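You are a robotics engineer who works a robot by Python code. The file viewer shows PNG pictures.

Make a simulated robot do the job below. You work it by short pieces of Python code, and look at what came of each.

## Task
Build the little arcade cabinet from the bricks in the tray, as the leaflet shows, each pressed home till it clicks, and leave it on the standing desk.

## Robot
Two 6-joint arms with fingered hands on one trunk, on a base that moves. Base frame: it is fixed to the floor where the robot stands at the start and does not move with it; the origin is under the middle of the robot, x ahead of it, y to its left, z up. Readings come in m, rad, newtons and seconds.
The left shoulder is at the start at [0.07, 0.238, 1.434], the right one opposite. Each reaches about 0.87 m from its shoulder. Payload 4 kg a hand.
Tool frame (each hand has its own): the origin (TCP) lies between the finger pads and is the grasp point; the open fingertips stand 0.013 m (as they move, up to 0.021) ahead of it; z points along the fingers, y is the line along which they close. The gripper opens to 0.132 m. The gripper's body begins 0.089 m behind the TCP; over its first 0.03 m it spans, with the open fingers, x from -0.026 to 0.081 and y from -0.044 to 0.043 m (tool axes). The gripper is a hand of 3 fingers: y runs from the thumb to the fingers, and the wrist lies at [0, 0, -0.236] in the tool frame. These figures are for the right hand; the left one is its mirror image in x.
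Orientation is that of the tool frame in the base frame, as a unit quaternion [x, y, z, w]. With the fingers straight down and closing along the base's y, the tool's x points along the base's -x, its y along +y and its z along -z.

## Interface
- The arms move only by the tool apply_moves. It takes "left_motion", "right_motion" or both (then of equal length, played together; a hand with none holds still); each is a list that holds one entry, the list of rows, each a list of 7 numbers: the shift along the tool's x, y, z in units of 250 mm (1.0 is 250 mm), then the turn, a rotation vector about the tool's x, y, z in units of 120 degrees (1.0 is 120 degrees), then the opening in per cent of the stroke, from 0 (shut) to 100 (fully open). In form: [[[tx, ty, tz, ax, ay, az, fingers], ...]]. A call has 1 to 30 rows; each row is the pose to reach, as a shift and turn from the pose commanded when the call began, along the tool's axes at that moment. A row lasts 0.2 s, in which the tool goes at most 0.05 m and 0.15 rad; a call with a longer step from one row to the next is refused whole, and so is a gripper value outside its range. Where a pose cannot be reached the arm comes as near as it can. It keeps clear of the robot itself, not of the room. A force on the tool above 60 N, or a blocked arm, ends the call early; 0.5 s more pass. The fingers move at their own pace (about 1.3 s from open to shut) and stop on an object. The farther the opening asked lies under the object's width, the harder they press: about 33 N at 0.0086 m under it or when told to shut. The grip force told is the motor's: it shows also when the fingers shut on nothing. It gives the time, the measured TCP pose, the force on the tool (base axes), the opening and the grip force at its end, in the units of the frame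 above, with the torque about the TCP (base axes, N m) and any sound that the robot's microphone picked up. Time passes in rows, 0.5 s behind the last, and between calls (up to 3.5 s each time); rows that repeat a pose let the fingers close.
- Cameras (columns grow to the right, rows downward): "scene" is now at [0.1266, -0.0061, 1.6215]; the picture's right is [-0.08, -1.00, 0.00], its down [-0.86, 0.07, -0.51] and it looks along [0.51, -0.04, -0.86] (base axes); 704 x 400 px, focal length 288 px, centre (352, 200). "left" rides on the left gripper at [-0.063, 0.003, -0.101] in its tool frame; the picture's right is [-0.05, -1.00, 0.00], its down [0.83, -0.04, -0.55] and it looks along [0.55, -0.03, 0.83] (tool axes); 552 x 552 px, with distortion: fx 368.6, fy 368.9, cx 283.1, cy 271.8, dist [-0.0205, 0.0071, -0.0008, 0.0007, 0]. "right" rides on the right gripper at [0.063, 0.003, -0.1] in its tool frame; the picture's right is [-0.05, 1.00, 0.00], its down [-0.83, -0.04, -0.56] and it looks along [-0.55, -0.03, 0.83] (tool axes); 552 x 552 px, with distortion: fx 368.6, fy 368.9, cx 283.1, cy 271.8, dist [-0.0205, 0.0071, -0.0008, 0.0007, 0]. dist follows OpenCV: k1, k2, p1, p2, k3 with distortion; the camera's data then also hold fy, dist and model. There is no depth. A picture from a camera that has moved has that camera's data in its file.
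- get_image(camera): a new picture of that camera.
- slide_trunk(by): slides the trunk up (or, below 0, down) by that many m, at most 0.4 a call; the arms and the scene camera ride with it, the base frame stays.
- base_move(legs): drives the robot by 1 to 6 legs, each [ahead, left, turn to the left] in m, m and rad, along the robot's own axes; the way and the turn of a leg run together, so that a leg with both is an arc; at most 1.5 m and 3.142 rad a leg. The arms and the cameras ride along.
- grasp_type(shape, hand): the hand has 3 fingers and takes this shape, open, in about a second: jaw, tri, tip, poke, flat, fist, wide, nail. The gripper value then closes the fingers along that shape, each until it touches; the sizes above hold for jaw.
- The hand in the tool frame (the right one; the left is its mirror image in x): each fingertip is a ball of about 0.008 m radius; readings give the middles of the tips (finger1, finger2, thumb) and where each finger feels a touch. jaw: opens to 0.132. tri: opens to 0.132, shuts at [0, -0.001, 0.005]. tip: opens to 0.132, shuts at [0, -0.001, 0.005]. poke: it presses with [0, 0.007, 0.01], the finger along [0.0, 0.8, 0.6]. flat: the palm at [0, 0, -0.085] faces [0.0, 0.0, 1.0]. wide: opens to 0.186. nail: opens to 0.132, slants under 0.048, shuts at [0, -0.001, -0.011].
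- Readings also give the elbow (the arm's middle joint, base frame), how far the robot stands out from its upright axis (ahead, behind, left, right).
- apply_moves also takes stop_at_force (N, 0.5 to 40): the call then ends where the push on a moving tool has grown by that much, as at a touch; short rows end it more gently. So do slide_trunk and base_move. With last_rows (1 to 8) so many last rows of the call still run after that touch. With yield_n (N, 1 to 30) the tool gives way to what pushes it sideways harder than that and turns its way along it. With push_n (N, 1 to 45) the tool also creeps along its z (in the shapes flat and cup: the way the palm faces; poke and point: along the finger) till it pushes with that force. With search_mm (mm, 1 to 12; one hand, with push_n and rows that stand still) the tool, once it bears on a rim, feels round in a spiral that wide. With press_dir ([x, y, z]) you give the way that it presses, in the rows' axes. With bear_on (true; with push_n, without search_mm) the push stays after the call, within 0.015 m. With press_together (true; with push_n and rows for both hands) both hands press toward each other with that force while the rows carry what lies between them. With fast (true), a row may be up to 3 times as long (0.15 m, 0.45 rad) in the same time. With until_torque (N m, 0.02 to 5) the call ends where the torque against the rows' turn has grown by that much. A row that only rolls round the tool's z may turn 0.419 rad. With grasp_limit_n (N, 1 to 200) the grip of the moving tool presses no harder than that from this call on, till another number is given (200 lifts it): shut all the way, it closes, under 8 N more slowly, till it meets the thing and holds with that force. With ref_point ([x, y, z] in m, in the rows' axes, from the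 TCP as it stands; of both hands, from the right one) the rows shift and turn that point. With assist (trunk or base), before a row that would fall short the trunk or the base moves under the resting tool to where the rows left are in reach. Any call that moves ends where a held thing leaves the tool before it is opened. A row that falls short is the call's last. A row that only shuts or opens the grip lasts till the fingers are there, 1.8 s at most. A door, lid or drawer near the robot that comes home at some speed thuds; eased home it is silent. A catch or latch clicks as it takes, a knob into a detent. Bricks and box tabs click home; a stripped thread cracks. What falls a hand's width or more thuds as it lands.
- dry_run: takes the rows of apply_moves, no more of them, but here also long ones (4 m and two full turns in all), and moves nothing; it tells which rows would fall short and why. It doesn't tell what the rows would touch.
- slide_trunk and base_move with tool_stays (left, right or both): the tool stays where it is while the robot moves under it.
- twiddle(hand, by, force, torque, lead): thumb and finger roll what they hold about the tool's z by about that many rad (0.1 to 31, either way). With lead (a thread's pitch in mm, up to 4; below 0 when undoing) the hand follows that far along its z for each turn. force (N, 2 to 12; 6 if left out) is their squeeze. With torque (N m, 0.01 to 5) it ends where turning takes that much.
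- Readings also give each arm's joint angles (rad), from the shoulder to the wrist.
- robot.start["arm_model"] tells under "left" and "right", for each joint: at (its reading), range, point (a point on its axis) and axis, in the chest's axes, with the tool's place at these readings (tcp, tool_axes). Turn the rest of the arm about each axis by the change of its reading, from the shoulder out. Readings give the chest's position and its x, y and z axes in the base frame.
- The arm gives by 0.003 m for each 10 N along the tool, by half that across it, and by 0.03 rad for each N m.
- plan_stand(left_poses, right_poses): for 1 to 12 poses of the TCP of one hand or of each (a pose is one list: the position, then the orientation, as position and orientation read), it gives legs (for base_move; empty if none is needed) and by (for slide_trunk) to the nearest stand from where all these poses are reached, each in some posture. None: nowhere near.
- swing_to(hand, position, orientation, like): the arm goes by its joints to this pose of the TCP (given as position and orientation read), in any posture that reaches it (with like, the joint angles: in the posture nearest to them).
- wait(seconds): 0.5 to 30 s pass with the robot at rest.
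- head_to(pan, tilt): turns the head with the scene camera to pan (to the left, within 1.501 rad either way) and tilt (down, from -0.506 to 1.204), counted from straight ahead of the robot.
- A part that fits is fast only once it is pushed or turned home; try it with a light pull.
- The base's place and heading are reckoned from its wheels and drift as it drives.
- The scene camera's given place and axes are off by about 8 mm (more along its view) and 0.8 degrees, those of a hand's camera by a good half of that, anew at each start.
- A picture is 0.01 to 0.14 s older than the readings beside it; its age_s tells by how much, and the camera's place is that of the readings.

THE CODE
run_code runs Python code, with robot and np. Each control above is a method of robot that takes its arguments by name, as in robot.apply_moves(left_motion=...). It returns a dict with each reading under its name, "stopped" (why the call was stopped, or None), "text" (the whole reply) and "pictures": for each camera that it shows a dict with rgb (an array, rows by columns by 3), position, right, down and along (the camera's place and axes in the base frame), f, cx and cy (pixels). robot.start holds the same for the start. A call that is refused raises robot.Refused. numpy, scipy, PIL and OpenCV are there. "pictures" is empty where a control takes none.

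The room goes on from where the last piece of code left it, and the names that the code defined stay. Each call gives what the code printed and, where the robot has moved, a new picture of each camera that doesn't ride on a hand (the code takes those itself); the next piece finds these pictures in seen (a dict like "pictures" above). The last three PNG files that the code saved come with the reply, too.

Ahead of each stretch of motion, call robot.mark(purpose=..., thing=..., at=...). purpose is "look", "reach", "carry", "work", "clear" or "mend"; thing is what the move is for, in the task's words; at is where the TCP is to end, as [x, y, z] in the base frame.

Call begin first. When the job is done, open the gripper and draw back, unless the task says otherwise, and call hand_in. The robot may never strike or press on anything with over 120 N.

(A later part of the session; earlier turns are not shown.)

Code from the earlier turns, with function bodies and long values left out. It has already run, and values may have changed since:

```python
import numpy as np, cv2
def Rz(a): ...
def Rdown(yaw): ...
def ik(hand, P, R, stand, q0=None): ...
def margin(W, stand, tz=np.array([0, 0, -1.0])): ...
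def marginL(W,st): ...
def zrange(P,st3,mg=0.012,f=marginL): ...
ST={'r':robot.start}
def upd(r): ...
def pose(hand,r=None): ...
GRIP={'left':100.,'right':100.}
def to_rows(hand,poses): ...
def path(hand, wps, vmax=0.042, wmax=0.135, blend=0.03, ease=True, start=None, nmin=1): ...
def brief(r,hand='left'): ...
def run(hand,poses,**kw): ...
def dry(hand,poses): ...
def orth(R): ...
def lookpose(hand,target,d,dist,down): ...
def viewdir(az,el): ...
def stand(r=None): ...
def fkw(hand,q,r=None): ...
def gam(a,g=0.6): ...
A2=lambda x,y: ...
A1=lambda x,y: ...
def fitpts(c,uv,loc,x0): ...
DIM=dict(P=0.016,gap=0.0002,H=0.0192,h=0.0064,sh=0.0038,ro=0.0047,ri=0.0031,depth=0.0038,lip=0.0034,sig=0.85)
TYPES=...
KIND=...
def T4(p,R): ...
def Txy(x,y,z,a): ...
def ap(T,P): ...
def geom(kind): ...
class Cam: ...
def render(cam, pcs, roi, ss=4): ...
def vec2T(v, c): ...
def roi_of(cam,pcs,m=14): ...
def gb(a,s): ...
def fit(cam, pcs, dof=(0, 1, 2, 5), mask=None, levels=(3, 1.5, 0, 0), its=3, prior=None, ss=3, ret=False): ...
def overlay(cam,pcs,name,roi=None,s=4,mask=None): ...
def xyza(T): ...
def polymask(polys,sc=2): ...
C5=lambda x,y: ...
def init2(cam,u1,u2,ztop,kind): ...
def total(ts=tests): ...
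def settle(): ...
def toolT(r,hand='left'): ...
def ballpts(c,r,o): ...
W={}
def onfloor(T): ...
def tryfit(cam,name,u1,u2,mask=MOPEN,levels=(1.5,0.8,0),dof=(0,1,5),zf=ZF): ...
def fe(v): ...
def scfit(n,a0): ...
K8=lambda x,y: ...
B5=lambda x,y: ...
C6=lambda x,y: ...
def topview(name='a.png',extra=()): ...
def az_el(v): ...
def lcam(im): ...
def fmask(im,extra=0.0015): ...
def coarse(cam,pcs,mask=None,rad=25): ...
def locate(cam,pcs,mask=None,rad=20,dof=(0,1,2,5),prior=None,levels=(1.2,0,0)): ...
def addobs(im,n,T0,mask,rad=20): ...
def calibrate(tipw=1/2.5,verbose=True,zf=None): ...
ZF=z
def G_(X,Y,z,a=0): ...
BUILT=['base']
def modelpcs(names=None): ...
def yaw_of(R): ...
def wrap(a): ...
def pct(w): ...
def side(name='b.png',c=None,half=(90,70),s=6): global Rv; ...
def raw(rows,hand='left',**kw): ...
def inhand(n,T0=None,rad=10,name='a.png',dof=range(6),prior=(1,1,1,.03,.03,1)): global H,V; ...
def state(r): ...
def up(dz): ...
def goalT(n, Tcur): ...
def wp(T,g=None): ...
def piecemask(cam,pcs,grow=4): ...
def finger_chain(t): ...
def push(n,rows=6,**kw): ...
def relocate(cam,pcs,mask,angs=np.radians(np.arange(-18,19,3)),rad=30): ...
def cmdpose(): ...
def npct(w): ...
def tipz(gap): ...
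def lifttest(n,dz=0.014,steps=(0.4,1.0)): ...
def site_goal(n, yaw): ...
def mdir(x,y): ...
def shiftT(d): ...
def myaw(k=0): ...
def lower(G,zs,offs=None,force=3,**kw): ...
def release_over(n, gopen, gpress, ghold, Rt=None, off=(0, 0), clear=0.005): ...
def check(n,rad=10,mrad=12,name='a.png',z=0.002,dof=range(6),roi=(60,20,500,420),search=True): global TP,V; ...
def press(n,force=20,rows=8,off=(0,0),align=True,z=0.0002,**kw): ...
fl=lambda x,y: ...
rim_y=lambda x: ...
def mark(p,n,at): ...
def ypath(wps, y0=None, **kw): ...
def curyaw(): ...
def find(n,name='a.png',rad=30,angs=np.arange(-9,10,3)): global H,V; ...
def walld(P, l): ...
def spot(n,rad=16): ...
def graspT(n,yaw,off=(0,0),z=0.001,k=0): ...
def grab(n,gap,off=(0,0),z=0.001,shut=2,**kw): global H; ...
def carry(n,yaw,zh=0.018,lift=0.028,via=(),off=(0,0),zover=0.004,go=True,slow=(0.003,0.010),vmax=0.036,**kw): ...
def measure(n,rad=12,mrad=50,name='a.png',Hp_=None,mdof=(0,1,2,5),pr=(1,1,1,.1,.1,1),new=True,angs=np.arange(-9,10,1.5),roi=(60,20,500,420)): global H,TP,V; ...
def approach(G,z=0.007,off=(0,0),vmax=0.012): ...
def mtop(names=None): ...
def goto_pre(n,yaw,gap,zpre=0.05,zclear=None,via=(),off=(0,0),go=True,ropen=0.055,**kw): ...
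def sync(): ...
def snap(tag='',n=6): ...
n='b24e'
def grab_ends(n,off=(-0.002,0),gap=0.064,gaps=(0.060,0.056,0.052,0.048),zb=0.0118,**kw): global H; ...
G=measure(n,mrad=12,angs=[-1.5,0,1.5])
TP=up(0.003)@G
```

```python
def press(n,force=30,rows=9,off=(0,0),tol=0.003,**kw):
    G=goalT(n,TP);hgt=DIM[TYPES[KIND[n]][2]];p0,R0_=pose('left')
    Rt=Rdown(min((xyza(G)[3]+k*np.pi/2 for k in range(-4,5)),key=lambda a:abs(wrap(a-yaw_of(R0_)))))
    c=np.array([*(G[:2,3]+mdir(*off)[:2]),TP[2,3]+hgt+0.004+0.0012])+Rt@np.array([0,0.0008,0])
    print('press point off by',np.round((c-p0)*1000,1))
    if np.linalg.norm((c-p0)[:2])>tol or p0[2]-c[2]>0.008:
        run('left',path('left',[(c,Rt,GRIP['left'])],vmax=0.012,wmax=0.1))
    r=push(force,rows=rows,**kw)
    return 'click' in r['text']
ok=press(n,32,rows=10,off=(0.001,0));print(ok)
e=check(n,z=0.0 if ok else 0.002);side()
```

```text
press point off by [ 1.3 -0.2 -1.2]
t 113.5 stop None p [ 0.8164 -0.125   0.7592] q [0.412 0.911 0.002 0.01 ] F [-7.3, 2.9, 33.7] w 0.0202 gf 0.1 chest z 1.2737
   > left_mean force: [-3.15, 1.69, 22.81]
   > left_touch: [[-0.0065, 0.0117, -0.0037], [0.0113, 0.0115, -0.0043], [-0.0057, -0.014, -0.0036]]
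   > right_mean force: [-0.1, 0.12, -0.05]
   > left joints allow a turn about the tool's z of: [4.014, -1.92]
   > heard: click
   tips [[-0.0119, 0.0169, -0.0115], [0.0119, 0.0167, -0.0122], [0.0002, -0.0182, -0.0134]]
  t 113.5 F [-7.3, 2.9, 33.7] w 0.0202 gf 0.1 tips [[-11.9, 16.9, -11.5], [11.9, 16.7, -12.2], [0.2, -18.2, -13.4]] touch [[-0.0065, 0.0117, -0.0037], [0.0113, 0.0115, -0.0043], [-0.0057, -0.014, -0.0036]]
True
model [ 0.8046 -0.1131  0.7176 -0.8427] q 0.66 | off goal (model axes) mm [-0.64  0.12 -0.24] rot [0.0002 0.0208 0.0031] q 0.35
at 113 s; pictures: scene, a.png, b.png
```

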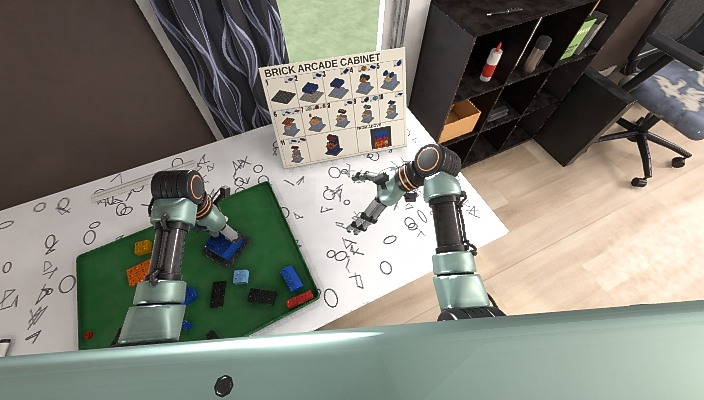

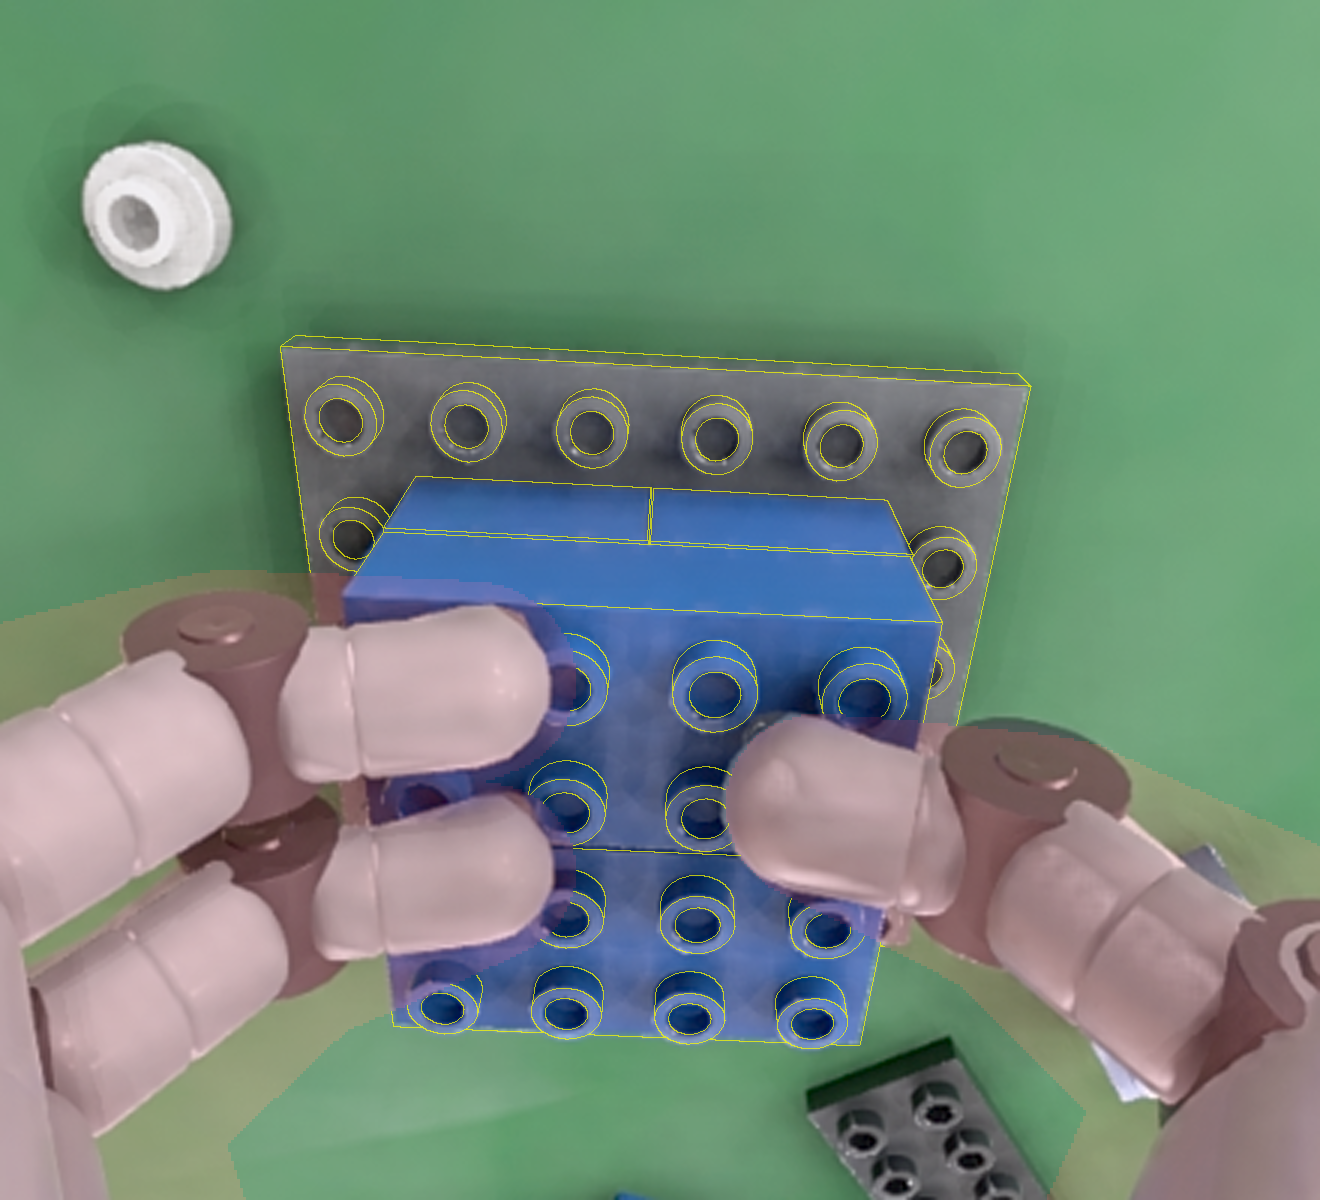

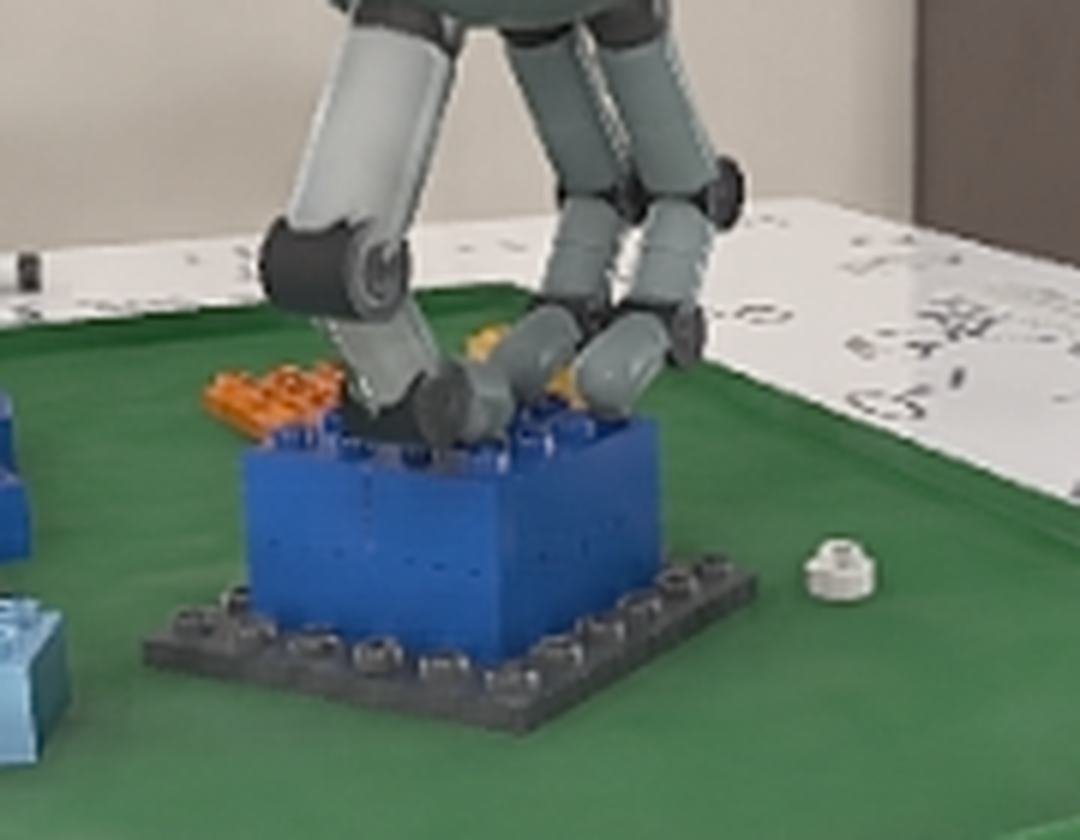

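```python
BUILT.append('b24e');n='y22'
r=goto_pre(n,-0.06,0.042)
find(n)
```

```text
commanded - measured [ 0.0009  0.0011 -0.0169]
t 116.5 stop None p [0.8714 0.1022 0.7668] q [ 0.027  1.     0.004 -0.008] F [-0.6, 0.6, 0.8] w 0.0398 gf 0.0 chest z 1.2738
   > left joints allow a turn about the tool's z of: [4.538, -1.396]
  t 116.5 F [-0.6, 0.6, 0.8] w 0.0398 gf 0.0 tips [[-11.6, 27.9, -10.8], [12.3, 28.9, -8.9], [0.2, -30.2, -12.4]] touch None
y22 [ 0.8743  0.1004  0.7167 -0.0272] was [ 0.8751  0.1034  0.7167 -0.0572] q 0.74 sig [0.     0.     0.0001 0.0012]
at 117 s; pictures: scene, a.png
```

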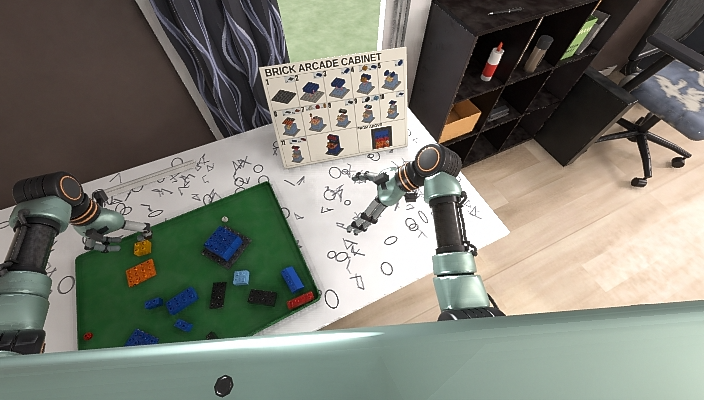

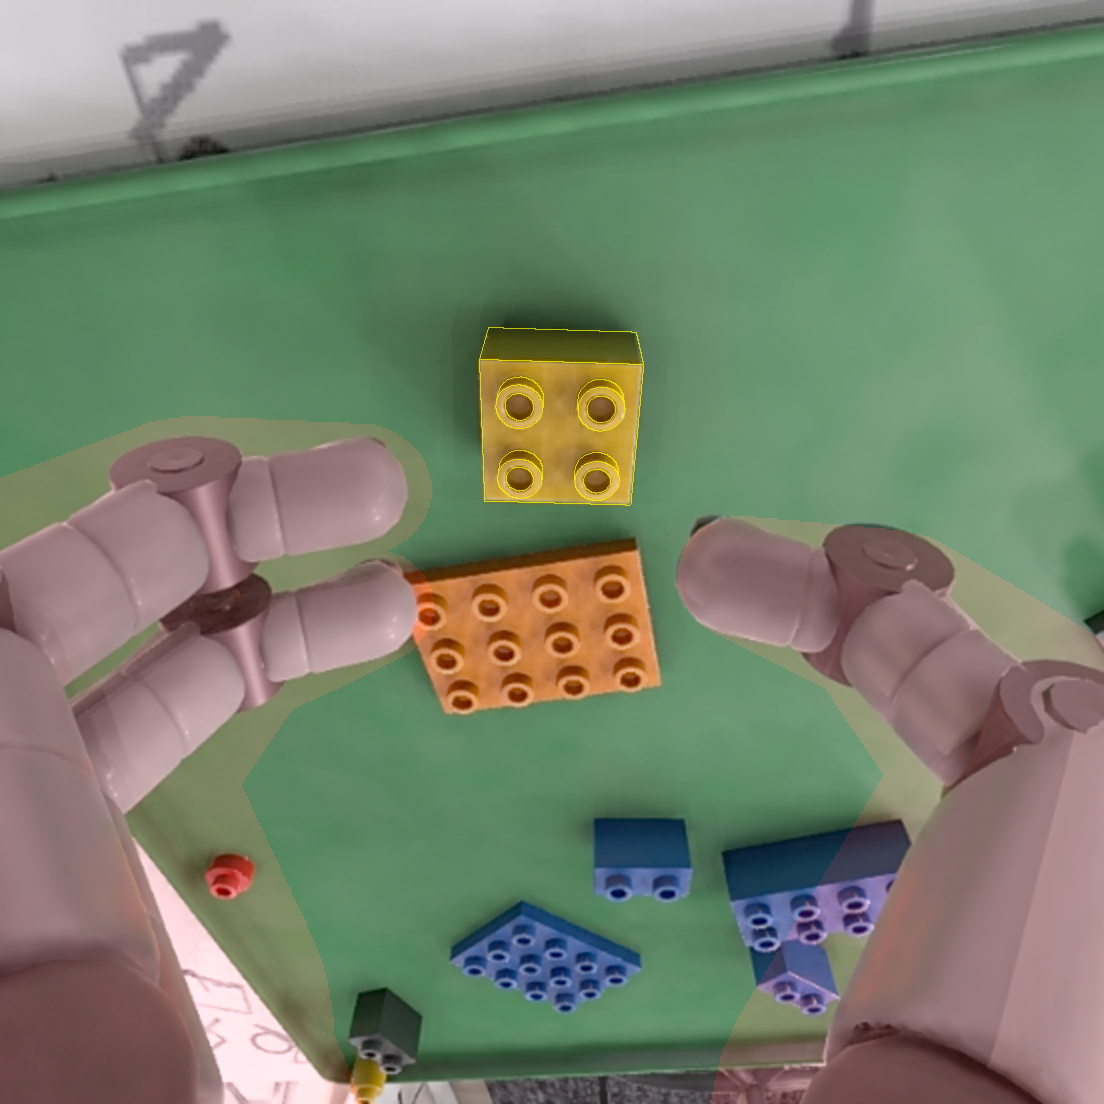

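```python
r=grab(n,0.042,shut=1)
T=inhand(n,name=None)
if 0.018<r['left_gripper_width']<0.03:
    r=carry(n,myaw(0),zh=0.012)
    G=measure(n,rad=20,mrad=50);side()
```

```text
commanded - measured [0.0008 0.0023 0.0001]
t 119.0 stop None p [0.8756 0.1002 0.7161] q [ 0.013  1.    -0.001 -0.001] F [0.4, -0.2, -0.4] w 0.0283 gf 4.8 chest z 1.2738
   > left_touch: [[-0.0121, 0.0135, -0.0112], [0.011, 0.0141, -0.0113], [0.0003, -0.0182, -0.0136]]
   > left joints allow a turn about the tool's z of: [4.363, -1.396]
  t 119.0 F [0.4, -0.2, -0.4] w 0.0283 gf 4.8 tips [[-11.6, 20.8, -10.3], [12.3, 19.6, -11.0], [0.6, -25.2, -12.9]] touch [[-0.0121, 0.0135, -0.0112], [0.011, 0.0141, -0.0113], [0.0003, -0.0182, -0.0136]]
in tool [ 0.0003 -0.0011 -0.0014] tilt [-0.0211 -0.0025] yaw 0.0251 world [ 0.8732  0.0992  0.7186 -0.0023] q 0.67
commanded - measured [0.0014 0.0006 0.0003]
t 121.9 stop None p [ 0.7951 -0.1229  0.7731] q [ 0.419  0.908 -0.005  0.008] F [0.8, 0.3, -0.6] w 0.0268 gf 4.4 chest z 1.2748
   > left_touch: [[-0.0123, 0.0145, -0.011], [0.0108, 0.0142, -0.0118], [-0.0002, -0.017, -0.0118]]
   > left joints allow a turn about the tool's z of: [4.014, -1.92]
  t 121.9 F [0.8, 0.3, -0.6] w 0.0268 gf 4.4 tips [[-11.6, 20.8, -10.3], [12.3, 19.6, -11.0], [-0.4, -24.7, -12.3]] touch [[-0.0123, 0.0145, -0.011], [0.0108, 0.0142, -0.0118], [-0.0002, -0.017, -0.0118]]
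held: in tool [ 0.0005 -0.0008 -0.0008] tilt [-0.0392 -0.0059] q 0.61
model [ 0.806  -0.1123  0.7171 -0.8435] moved [ 0.0014  0.0008 -0.0004 -0.0008] q 0.57 sig [0.     0.     0.     0.0004]
piece vs goal (model axes) mm [ 0.12 -0.7  12.8 ] rot [0.0033 0.02   0.0039]
at 122 s; pictures: scene, a.png, b.png
```

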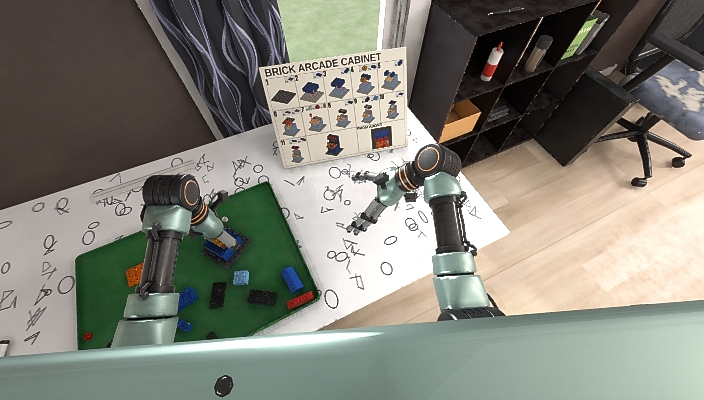

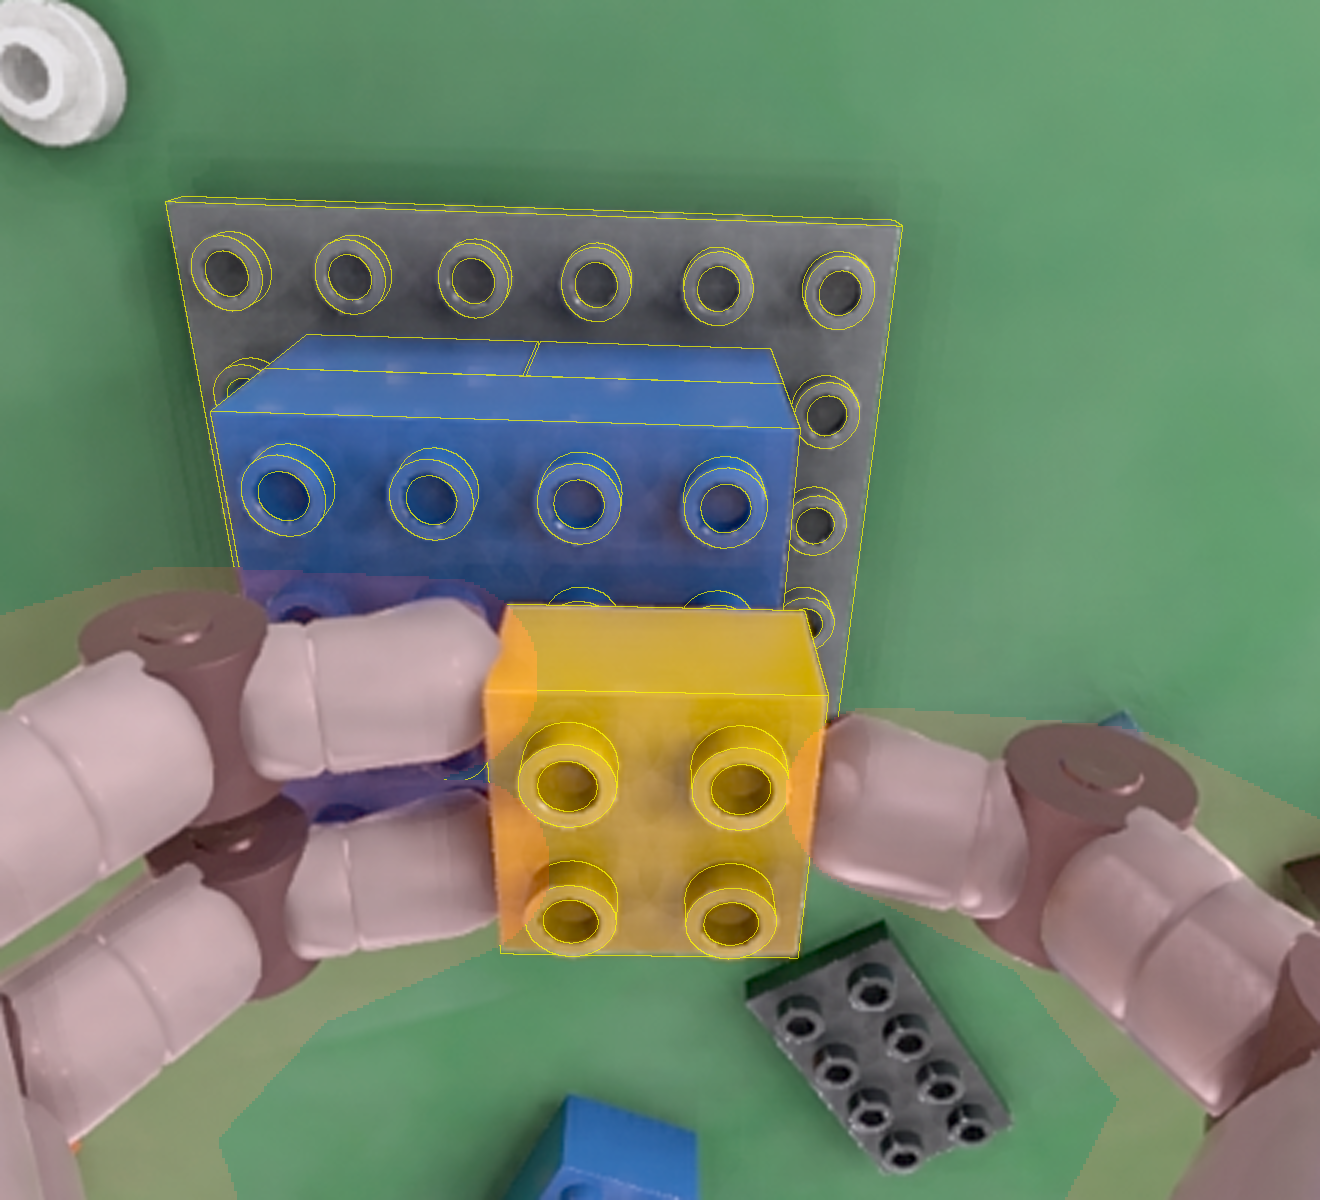

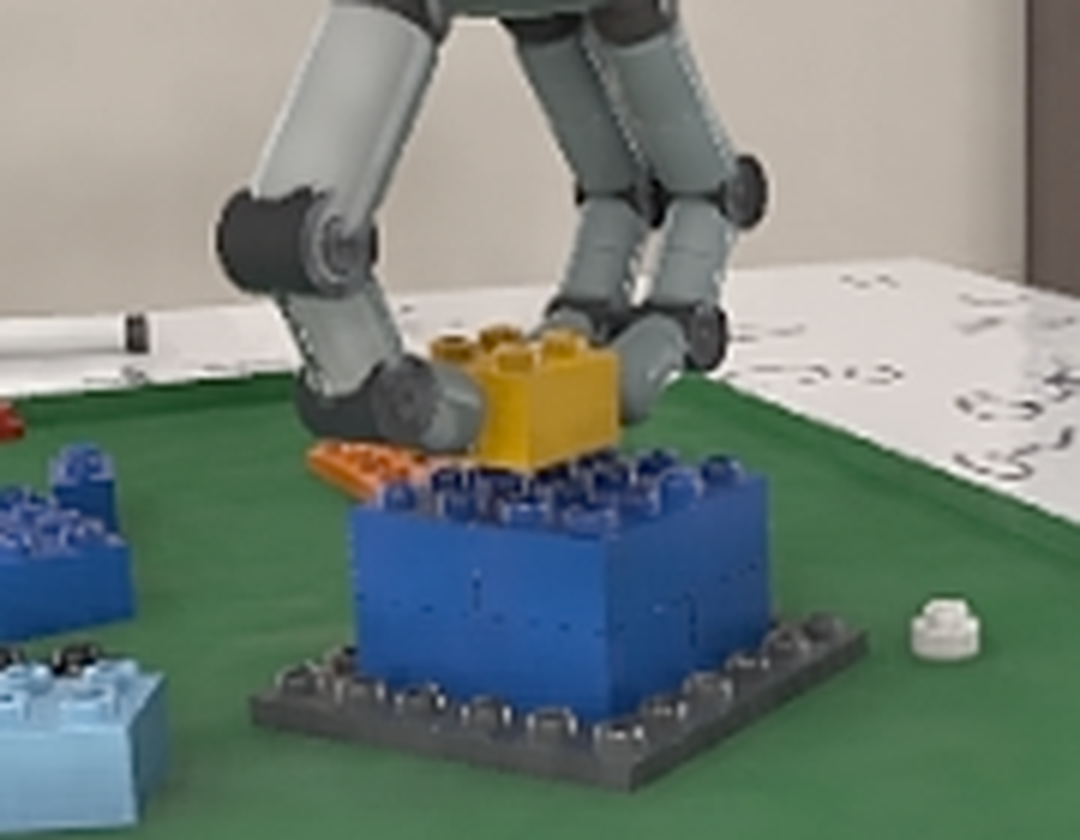

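```python
r=lower(G,[0.009,0.006,0.004,0.0027],offs=[(-0.0002,0)]*4)
mark('work',n,G[:3,3]+[0,0,0.023])
TP=up(0.003)@G
r=release_over(n,0.044,0.009,0.026)
e=check(n,z=0.003);side()
```

```text
t 122.9 stop None p [ 0.7958 -0.1221  0.7642] q [ 0.422  0.906 -0.01   0.016] F [0.2, 1.1, 0.7] w 0.0268 gf 4.7 chest z 1.2749
   > left_touch: [[-0.012, 0.0153, -0.0105], [0.0112, 0.0143, -0.0101], [-0.0007, -0.0172, -0.0117]]
   > left joints allow a turn about the tool's z of: [4.014, -1.92]
  t 122.9 F [0.2, 1.1, 0.7] w 0.0268 gf 4.7 tips [[-11.6, 20.8, -10.3], [12.3, 19.6, -11.0], [-0.4, -24.7, -12.3]] touch [[-0.012, 0.0153, -0.0105], [0.0112, 0.0143, -0.0101], [-0.0007, -0.0172, -0.0117]]
commanded - measured [-0.0005 -0.     -0.0007]
t 126.0 stop None p [ 0.7938 -0.1236  0.7898] q [ 0.407  0.913 -0.001  0.002] F [-0.3, -0.3, -0.2] w 0.0115 gf 1.2 chest z 1.2748
   > left joints allow a turn about the tool's z of: [4.014, -1.92]
  t 126.0 F [-0.3, -0.3, -0.2] w 0.0115 gf 1.2 tips [[-11.8, 12.3, -11.1], [11.9, 12.3, -10.4], [-0.3, -16.3, -12.4]] touch None
model [ 0.8053 -0.1129  0.7172 -0.8423] q 0.6 | off goal (model axes) mm [-0.24  0.2   3.07] rot [ 0.0039 -0.0064  0.0028] q 0.53
at 126 s; pictures: scene, a.png, b.png
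```

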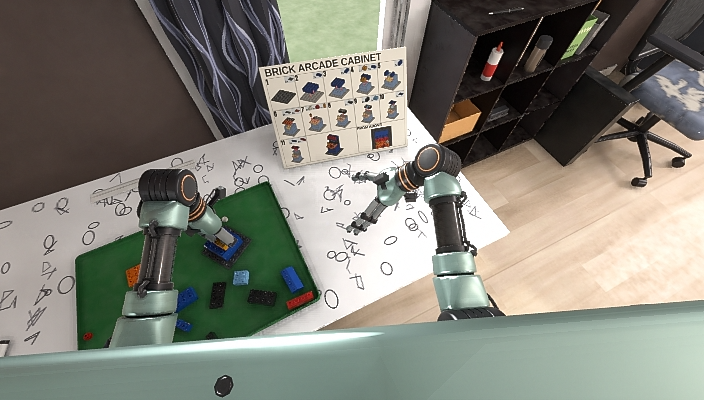

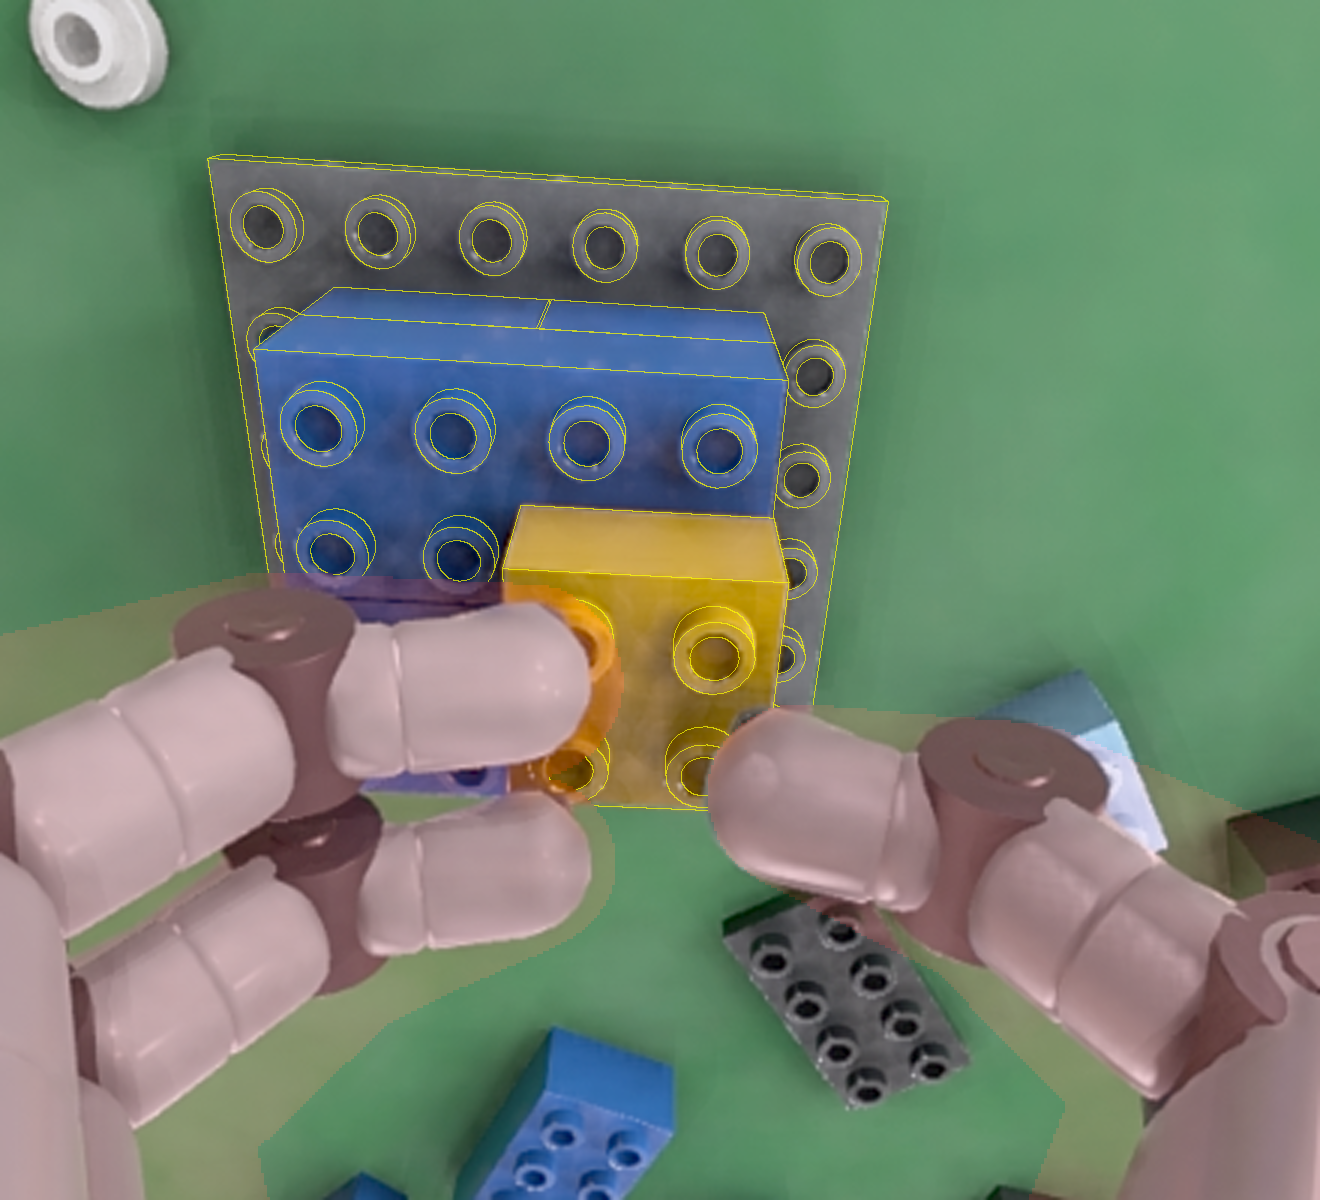

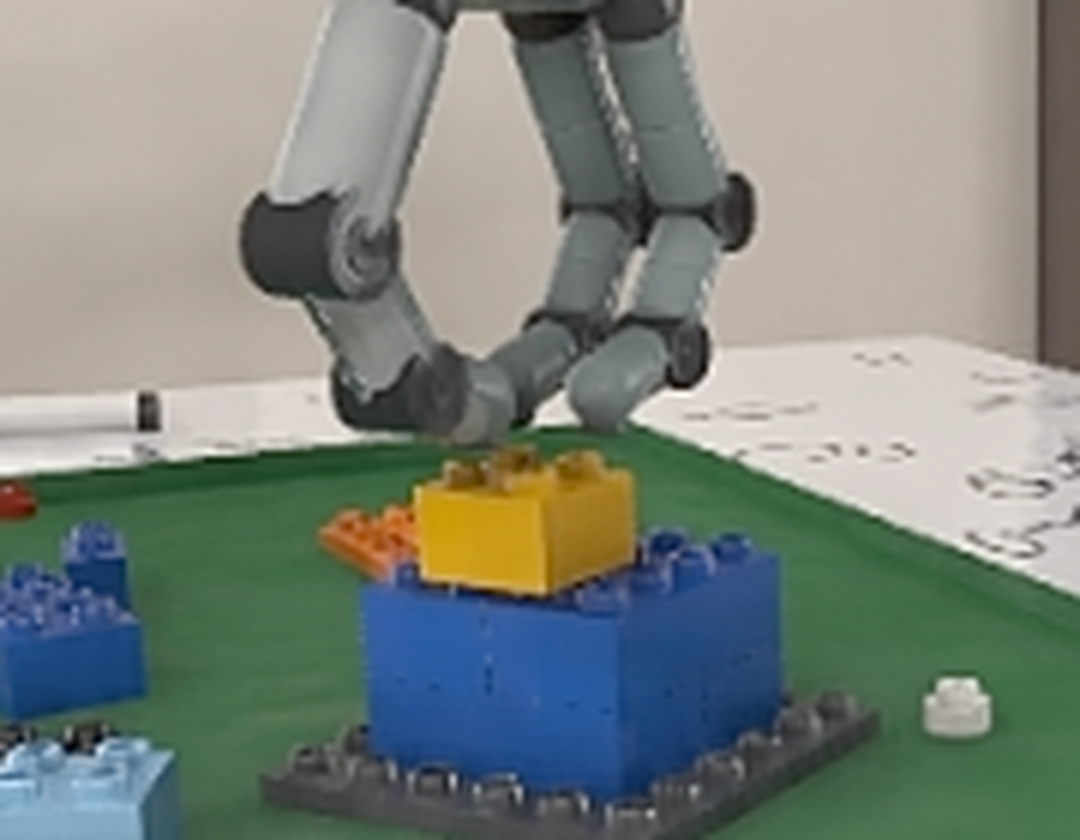

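```python
ok=press(n,24,rows=9);print(ok)
e=check(n,z=0.0 if ok else 0.002,name=None);side()
```

```text
press point off by [ 1.5  0.4 -0.8]
t 127.9 stop None p [ 0.7955 -0.1218  0.7773] q [0.408 0.913 0.002 0.006] F [-1.0, 5.4, 23.4] w 0.0114 gf 4.8 chest z 1.2742
   > left_mean force: [-0.71, 2.84, 14.38]
   > left_touch: [[-0.0102, 0.01, -0.0059], [0.0099, 0.0104, -0.007], [0.0037, -0.0125, -0.0068]]
   > right_mean force: [-0.03, -0.1, 0.19]
   > left joints allow a turn about the tool's z of: [4.014, -1.92]
   > heard: click
   tips [[-0.0126, 0.0106, -0.0132], [0.0123, 0.0107, -0.0138], [0.0009, -0.0109, -0.0153]]
  t 127.9 F [-1.0, 5.4, 23.4] w 0.0114 gf 4.8 tips [[-12.6, 10.6, -13.2], [12.3, 10.7, -13.8], [0.9, -10.9, -15.3]] touch [[-0.0102, 0.01, -0.0059], [0.0099, 0.0104, -0.007], [0.0037, -0.0125, -0.0068]]
True
model [ 0.8049 -0.1124  0.7159 -0.8426] q 0.59 | off goal (model axes) mm [-0.56  0.34 -0.92] rot [ 0.0056 -0.0041 -0.0045] q 0.4
at 128 s; pictures: scene, b.png
```

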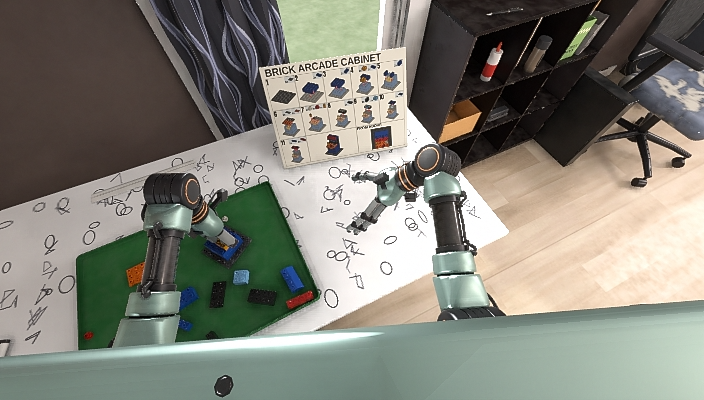

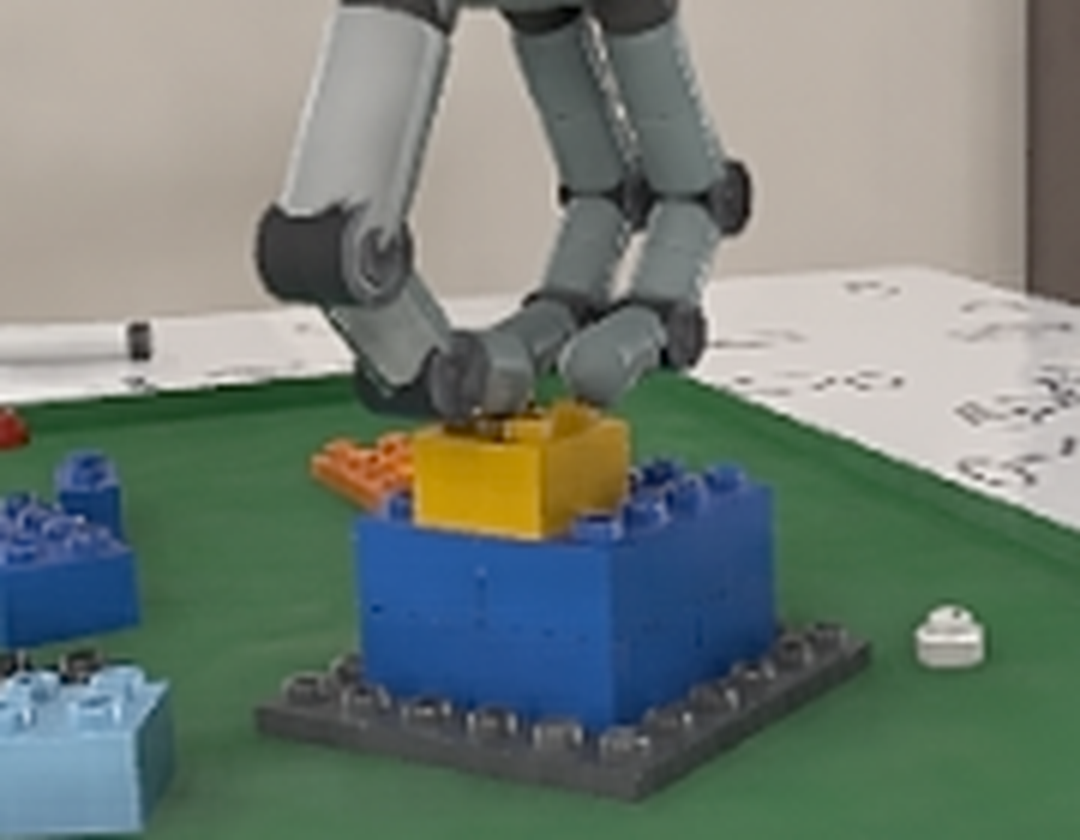

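```python
BUILT.append('y22');n='b24c'
r=goto_pre(n,-2.841,0.064,zpre=0.055)
find(n);spot('b12a');spot('b12b');spot('kp24')
```

```text
commanded - measured [ 0.0005 -0.0011 -0.0102]
t 128.9 stop stopped in row 3 (left hand): the held thing left the tool; the commanded pose is now the measured one p [ 0.7919 -0.1221  0.7882] q [ 0.411  0.912 -0.002 -0.007] F [0.0, 0.4, -0.1] w 0.0082 gf 0.1 chest z 1.2741
   > left joints allow a turn about the tool's z of: [4.014, -1.92]
   > stopped in row 3 (left hand): the held thing left the tool; the commanded pose is now the measured one
  t 128.9 F [0.0, 0.4, -0.1] w 0.0082 gf 0.1 tips [[-11.8, 12.1, -10.7], [12.3, 11.9, -11.1], [0.2, -13.4, -11.9]] touch None
b24c [ 0.6945  0.0074  0.7171 -1.2507] was [ 0.6952  0.011   0.7167 -1.2725] q 0.76 sig [0.0001 0.0001 0.0001 0.0012]
b12a [ 0.711   0.0735  0.7167 -1.5713] [-0.0025 -0.0024  0.      0.1063] 0.77
b12b [ 0.6339  0.008   0.7167 -2.2747] [ 0.0002 -0.0025  0.      0.0032] 0.79
kp24 [ 0.6802 -0.0746  0.7167  2.8794] [ 0.0011 -0.0023  0.      0.0004] 0.78
at 129 s; pictures: scene, a.png
```

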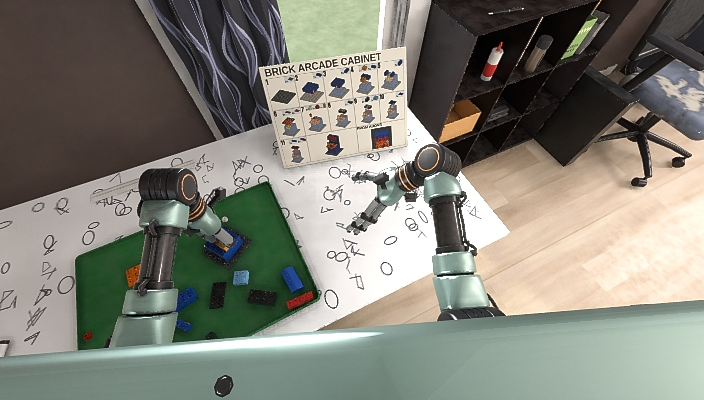

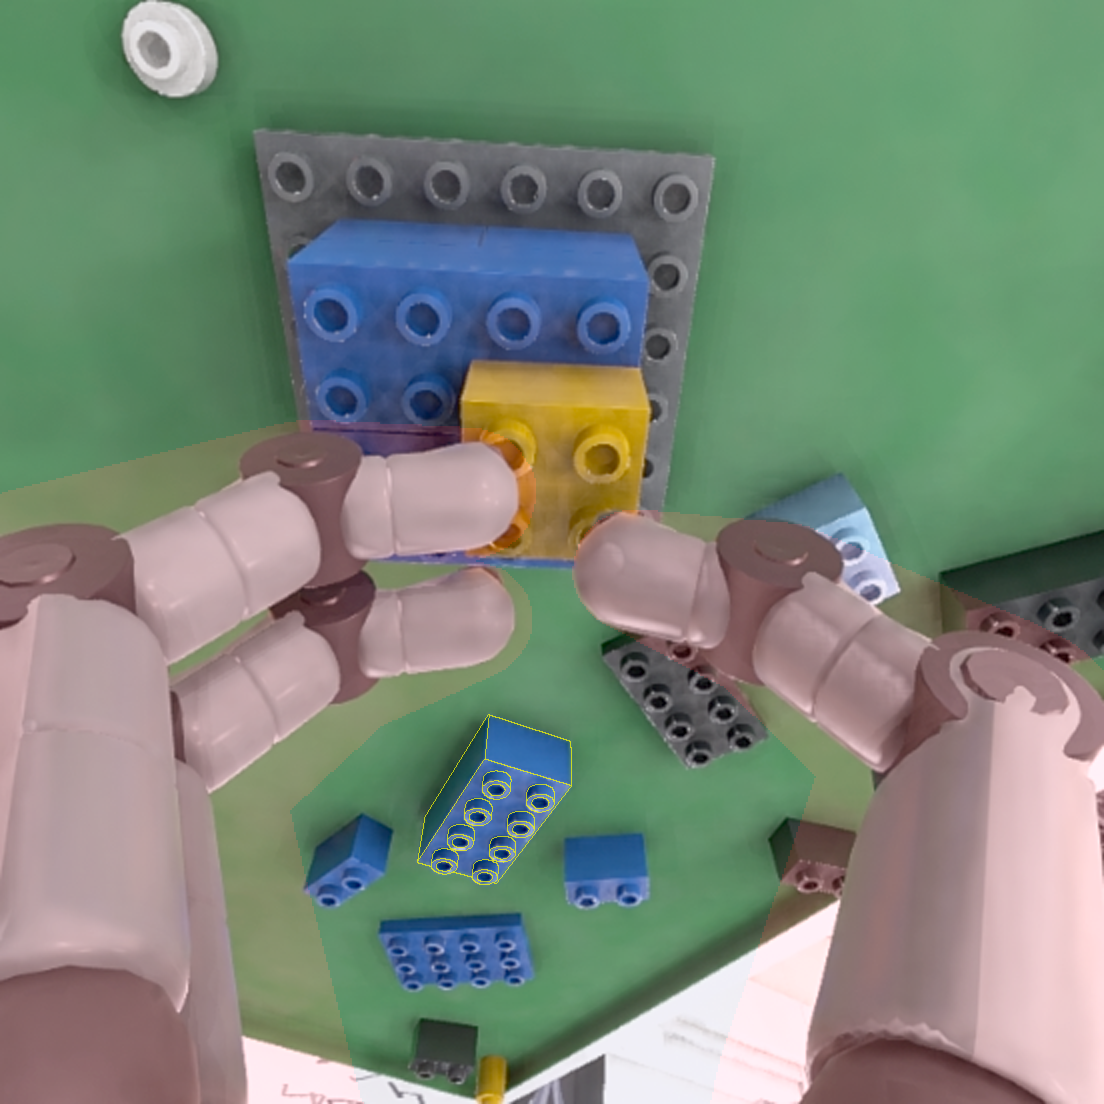

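```python
def goto_pre(n,yaw,gap,zpre=0.05,zclear=None,via=(),off=(0,0),go=True,**kw):
    p0,R0_=sync();y0=curyaw();a=xyza(W[n]);pre=np.array([a[0]+off[0],a[1]+off[1],ZF+zpre])
    g0=max(GRIP['left'],pct(ST['r']['left_gripper_width']+0.005))
    zc=mtop()+0.010 if zclear is None else zclear
    ex=tipz(gap)+0.011
    d=(pre-p0)[:2];L=np.linalg.norm(d);u=d/L;zt=max(zc+0.006+ex*0.5,pre[2])
    Rl=Rdown(y0)
    z1=max(p0[2]+0.002,min(p0[2]+0.008,zc))
    ps=[(np.array([*p0[:2],z1]),Rl,g0)]
    wps=[(np.array([*p0[:2],max(zc+0.004,z1+0.004)]),y0,g0),(np.array([*(p0[:2]+u*min(0.03,L/3)),zt]),y0+(yaw-y0)*0.1,g0)]
    if zt>pre[2]+0.008 and L>0.12 and not len(via): wps.append((np.array([*(p0[:2]+u*0.10),zt]),y0+(yaw-y0)*0.10/L,g0+(pct(gap)-g0)*0.45))
    wps+=list(via)+[(pre,yaw,pct(gap))]
    out=[];p,y,g=ps[-1][0],y0,g0
    for pb,yb,gb_ in wps:
        k=int(abs(yb-y)/2.5)+1
        for i in range(1,k+1): out.append((p+(np.array(pb)-p)*i/k,Rdown(y+(yb-y)*i/k),g+(gb_-g)*i/k))
        p,y,g=np.array(pb),yb,gb_
    ps+=path('left',out,start=ps[-1][:2],blend=0.007,vmax=0.038)
    t=dry('left',ps[:30])
    if 'short' in t or len(ps)>30 or not go: print(len(ps),t);return ps
    mark('reach',n,pre);r=run('left',ps,**kw);state(r);return r
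r=goto_pre(n,-2.82,0.064,zpre=0.055)
find(n);spot('b12a');spot('b12b');spot('kp24')
```

```text
commanded - measured [ 0.0021  0.0011 -0.0001]
t 132.9 stop None p [0.692  0.0067 0.7713] q [ 0.987  0.161  0.003 -0.001] F [0.0, -0.7, 0.4] w 0.064 gf 0.0 chest z 1.2749
   > left joints allow a turn about the tool's z of: [2.269, -3.491]
  t 132.9 F [0.0, -0.7, 0.4] w 0.064 gf 0.0 tips [[-12.6, 40.0, 0.5], [12.1, 40.4, 0.2], [0.0, -40.6, -1.1]] touch None
b24c [ 0.6959  0.0093  0.7167 -1.2519] was [ 0.6945  0.0074  0.7171 -1.2507] q 0.74 sig [0.     0.     0.0001 0.0006]
b12a [ 0.7126  0.0752  0.7167 -1.5764] [ 0.0016  0.0017  0.     -0.005 ] 0.65
b12b [ 0.6359  0.0094  0.7167 -2.2718] [0.002  0.0014 0.     0.0029] 0.74
kp24 [ 0.6821 -0.0727  0.7167  2.8853] [0.0019 0.0019 0.     0.0058] 0.69
at 133 s; pictures: scene, a.png
```

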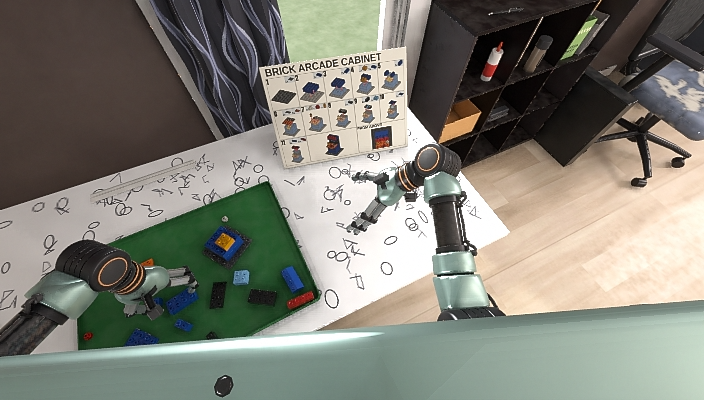

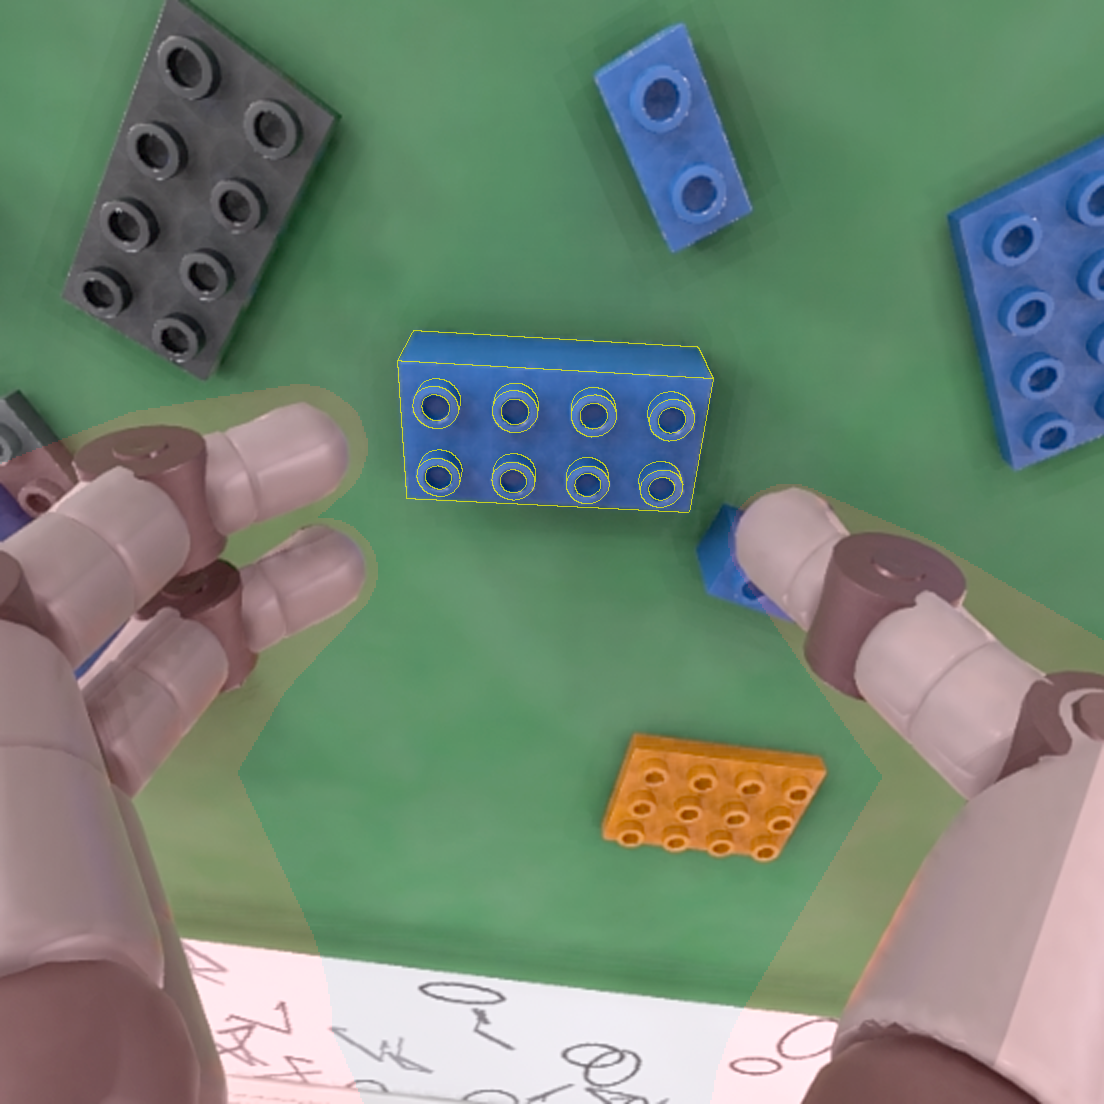

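```python
r=grab_ends(n,off=(0,0))
T=inhand(n,name=None)
if 0.05<r['left_gripper_width']<0.062:
    r=carry(n,myaw(-1),zh=0.029,off=(0,0.002),slow=(0.003,0.007,0.014))
    G=measure(n,rad=24,mrad=50);side()
```

```text
commanded - measured [-0.0001 -0.0011  0.    ]
t 135.2 stop None p [0.6952 0.0072 0.7213] q [0.987 0.161 0.003 0.   ] F [0.8, -1.9, 3.3] w 0.0584 gf 5.3 chest z 1.2737
   > left joints allow a turn about the tool's z of: [2.094, -3.665]
  t 135.2 F [0.8, -1.9, 3.3] w 0.0584 gf 5.3 tips [[-12.1, 36.6, -3.3], [12.0, 37.3, -4.5], [-0.4, -36.0, -5.1]] touch None
in tool [0.0006 0.0015 0.0054] tilt [-0.0069  0.0099] yaw 1.5744 world [ 0.6968  0.0069  0.7164 -1.2455] q 0.65
commanded - measured [ 0.0005 -0.001  -0.0047]
t 137.9 stop None p [ 0.8168 -0.1008  0.7954] q [ 0.936  0.353 -0.002  0.005] F [0.5, -0.5, 0.3] w 0.0565 gf 5.3 chest z 1.2737
   > left_touch: [[-0.0126, 0.0316, -0.0047], [0.0118, 0.0328, -0.0046], [0.0003, -0.0327, -0.006]]
   > left joints allow a turn about the tool's z of: [2.443, -3.491]
  t 137.9 F [0.5, -0.5, 0.3] w 0.0565 gf 5.3 tips [[-11.7, 35.5, -4.8], [12.0, 35.4, -4.6], [0.3, -36.1, -6.0]] touch [[-0.0126, 0.0316, -0.0047], [0.0118, 0.0328, -0.0046], [0.0003, -0.0327, -0.006]]
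held: in tool [0.0009 0.0005 0.0045] tilt [0.0007 0.0161] q 0.57
model [ 0.8043 -0.1129  0.7164 -0.8449] moved [-0.0006 -0.0006  0.0005 -0.0022] q 0.53 sig [0.     0.     0.     0.0003]
piece vs goal (model axes) mm [-2.03  2.11 29.4 ] rot [-0.0091  0.0095 -0.0029]
at 138 s; pictures: scene, a.png, b.png
```

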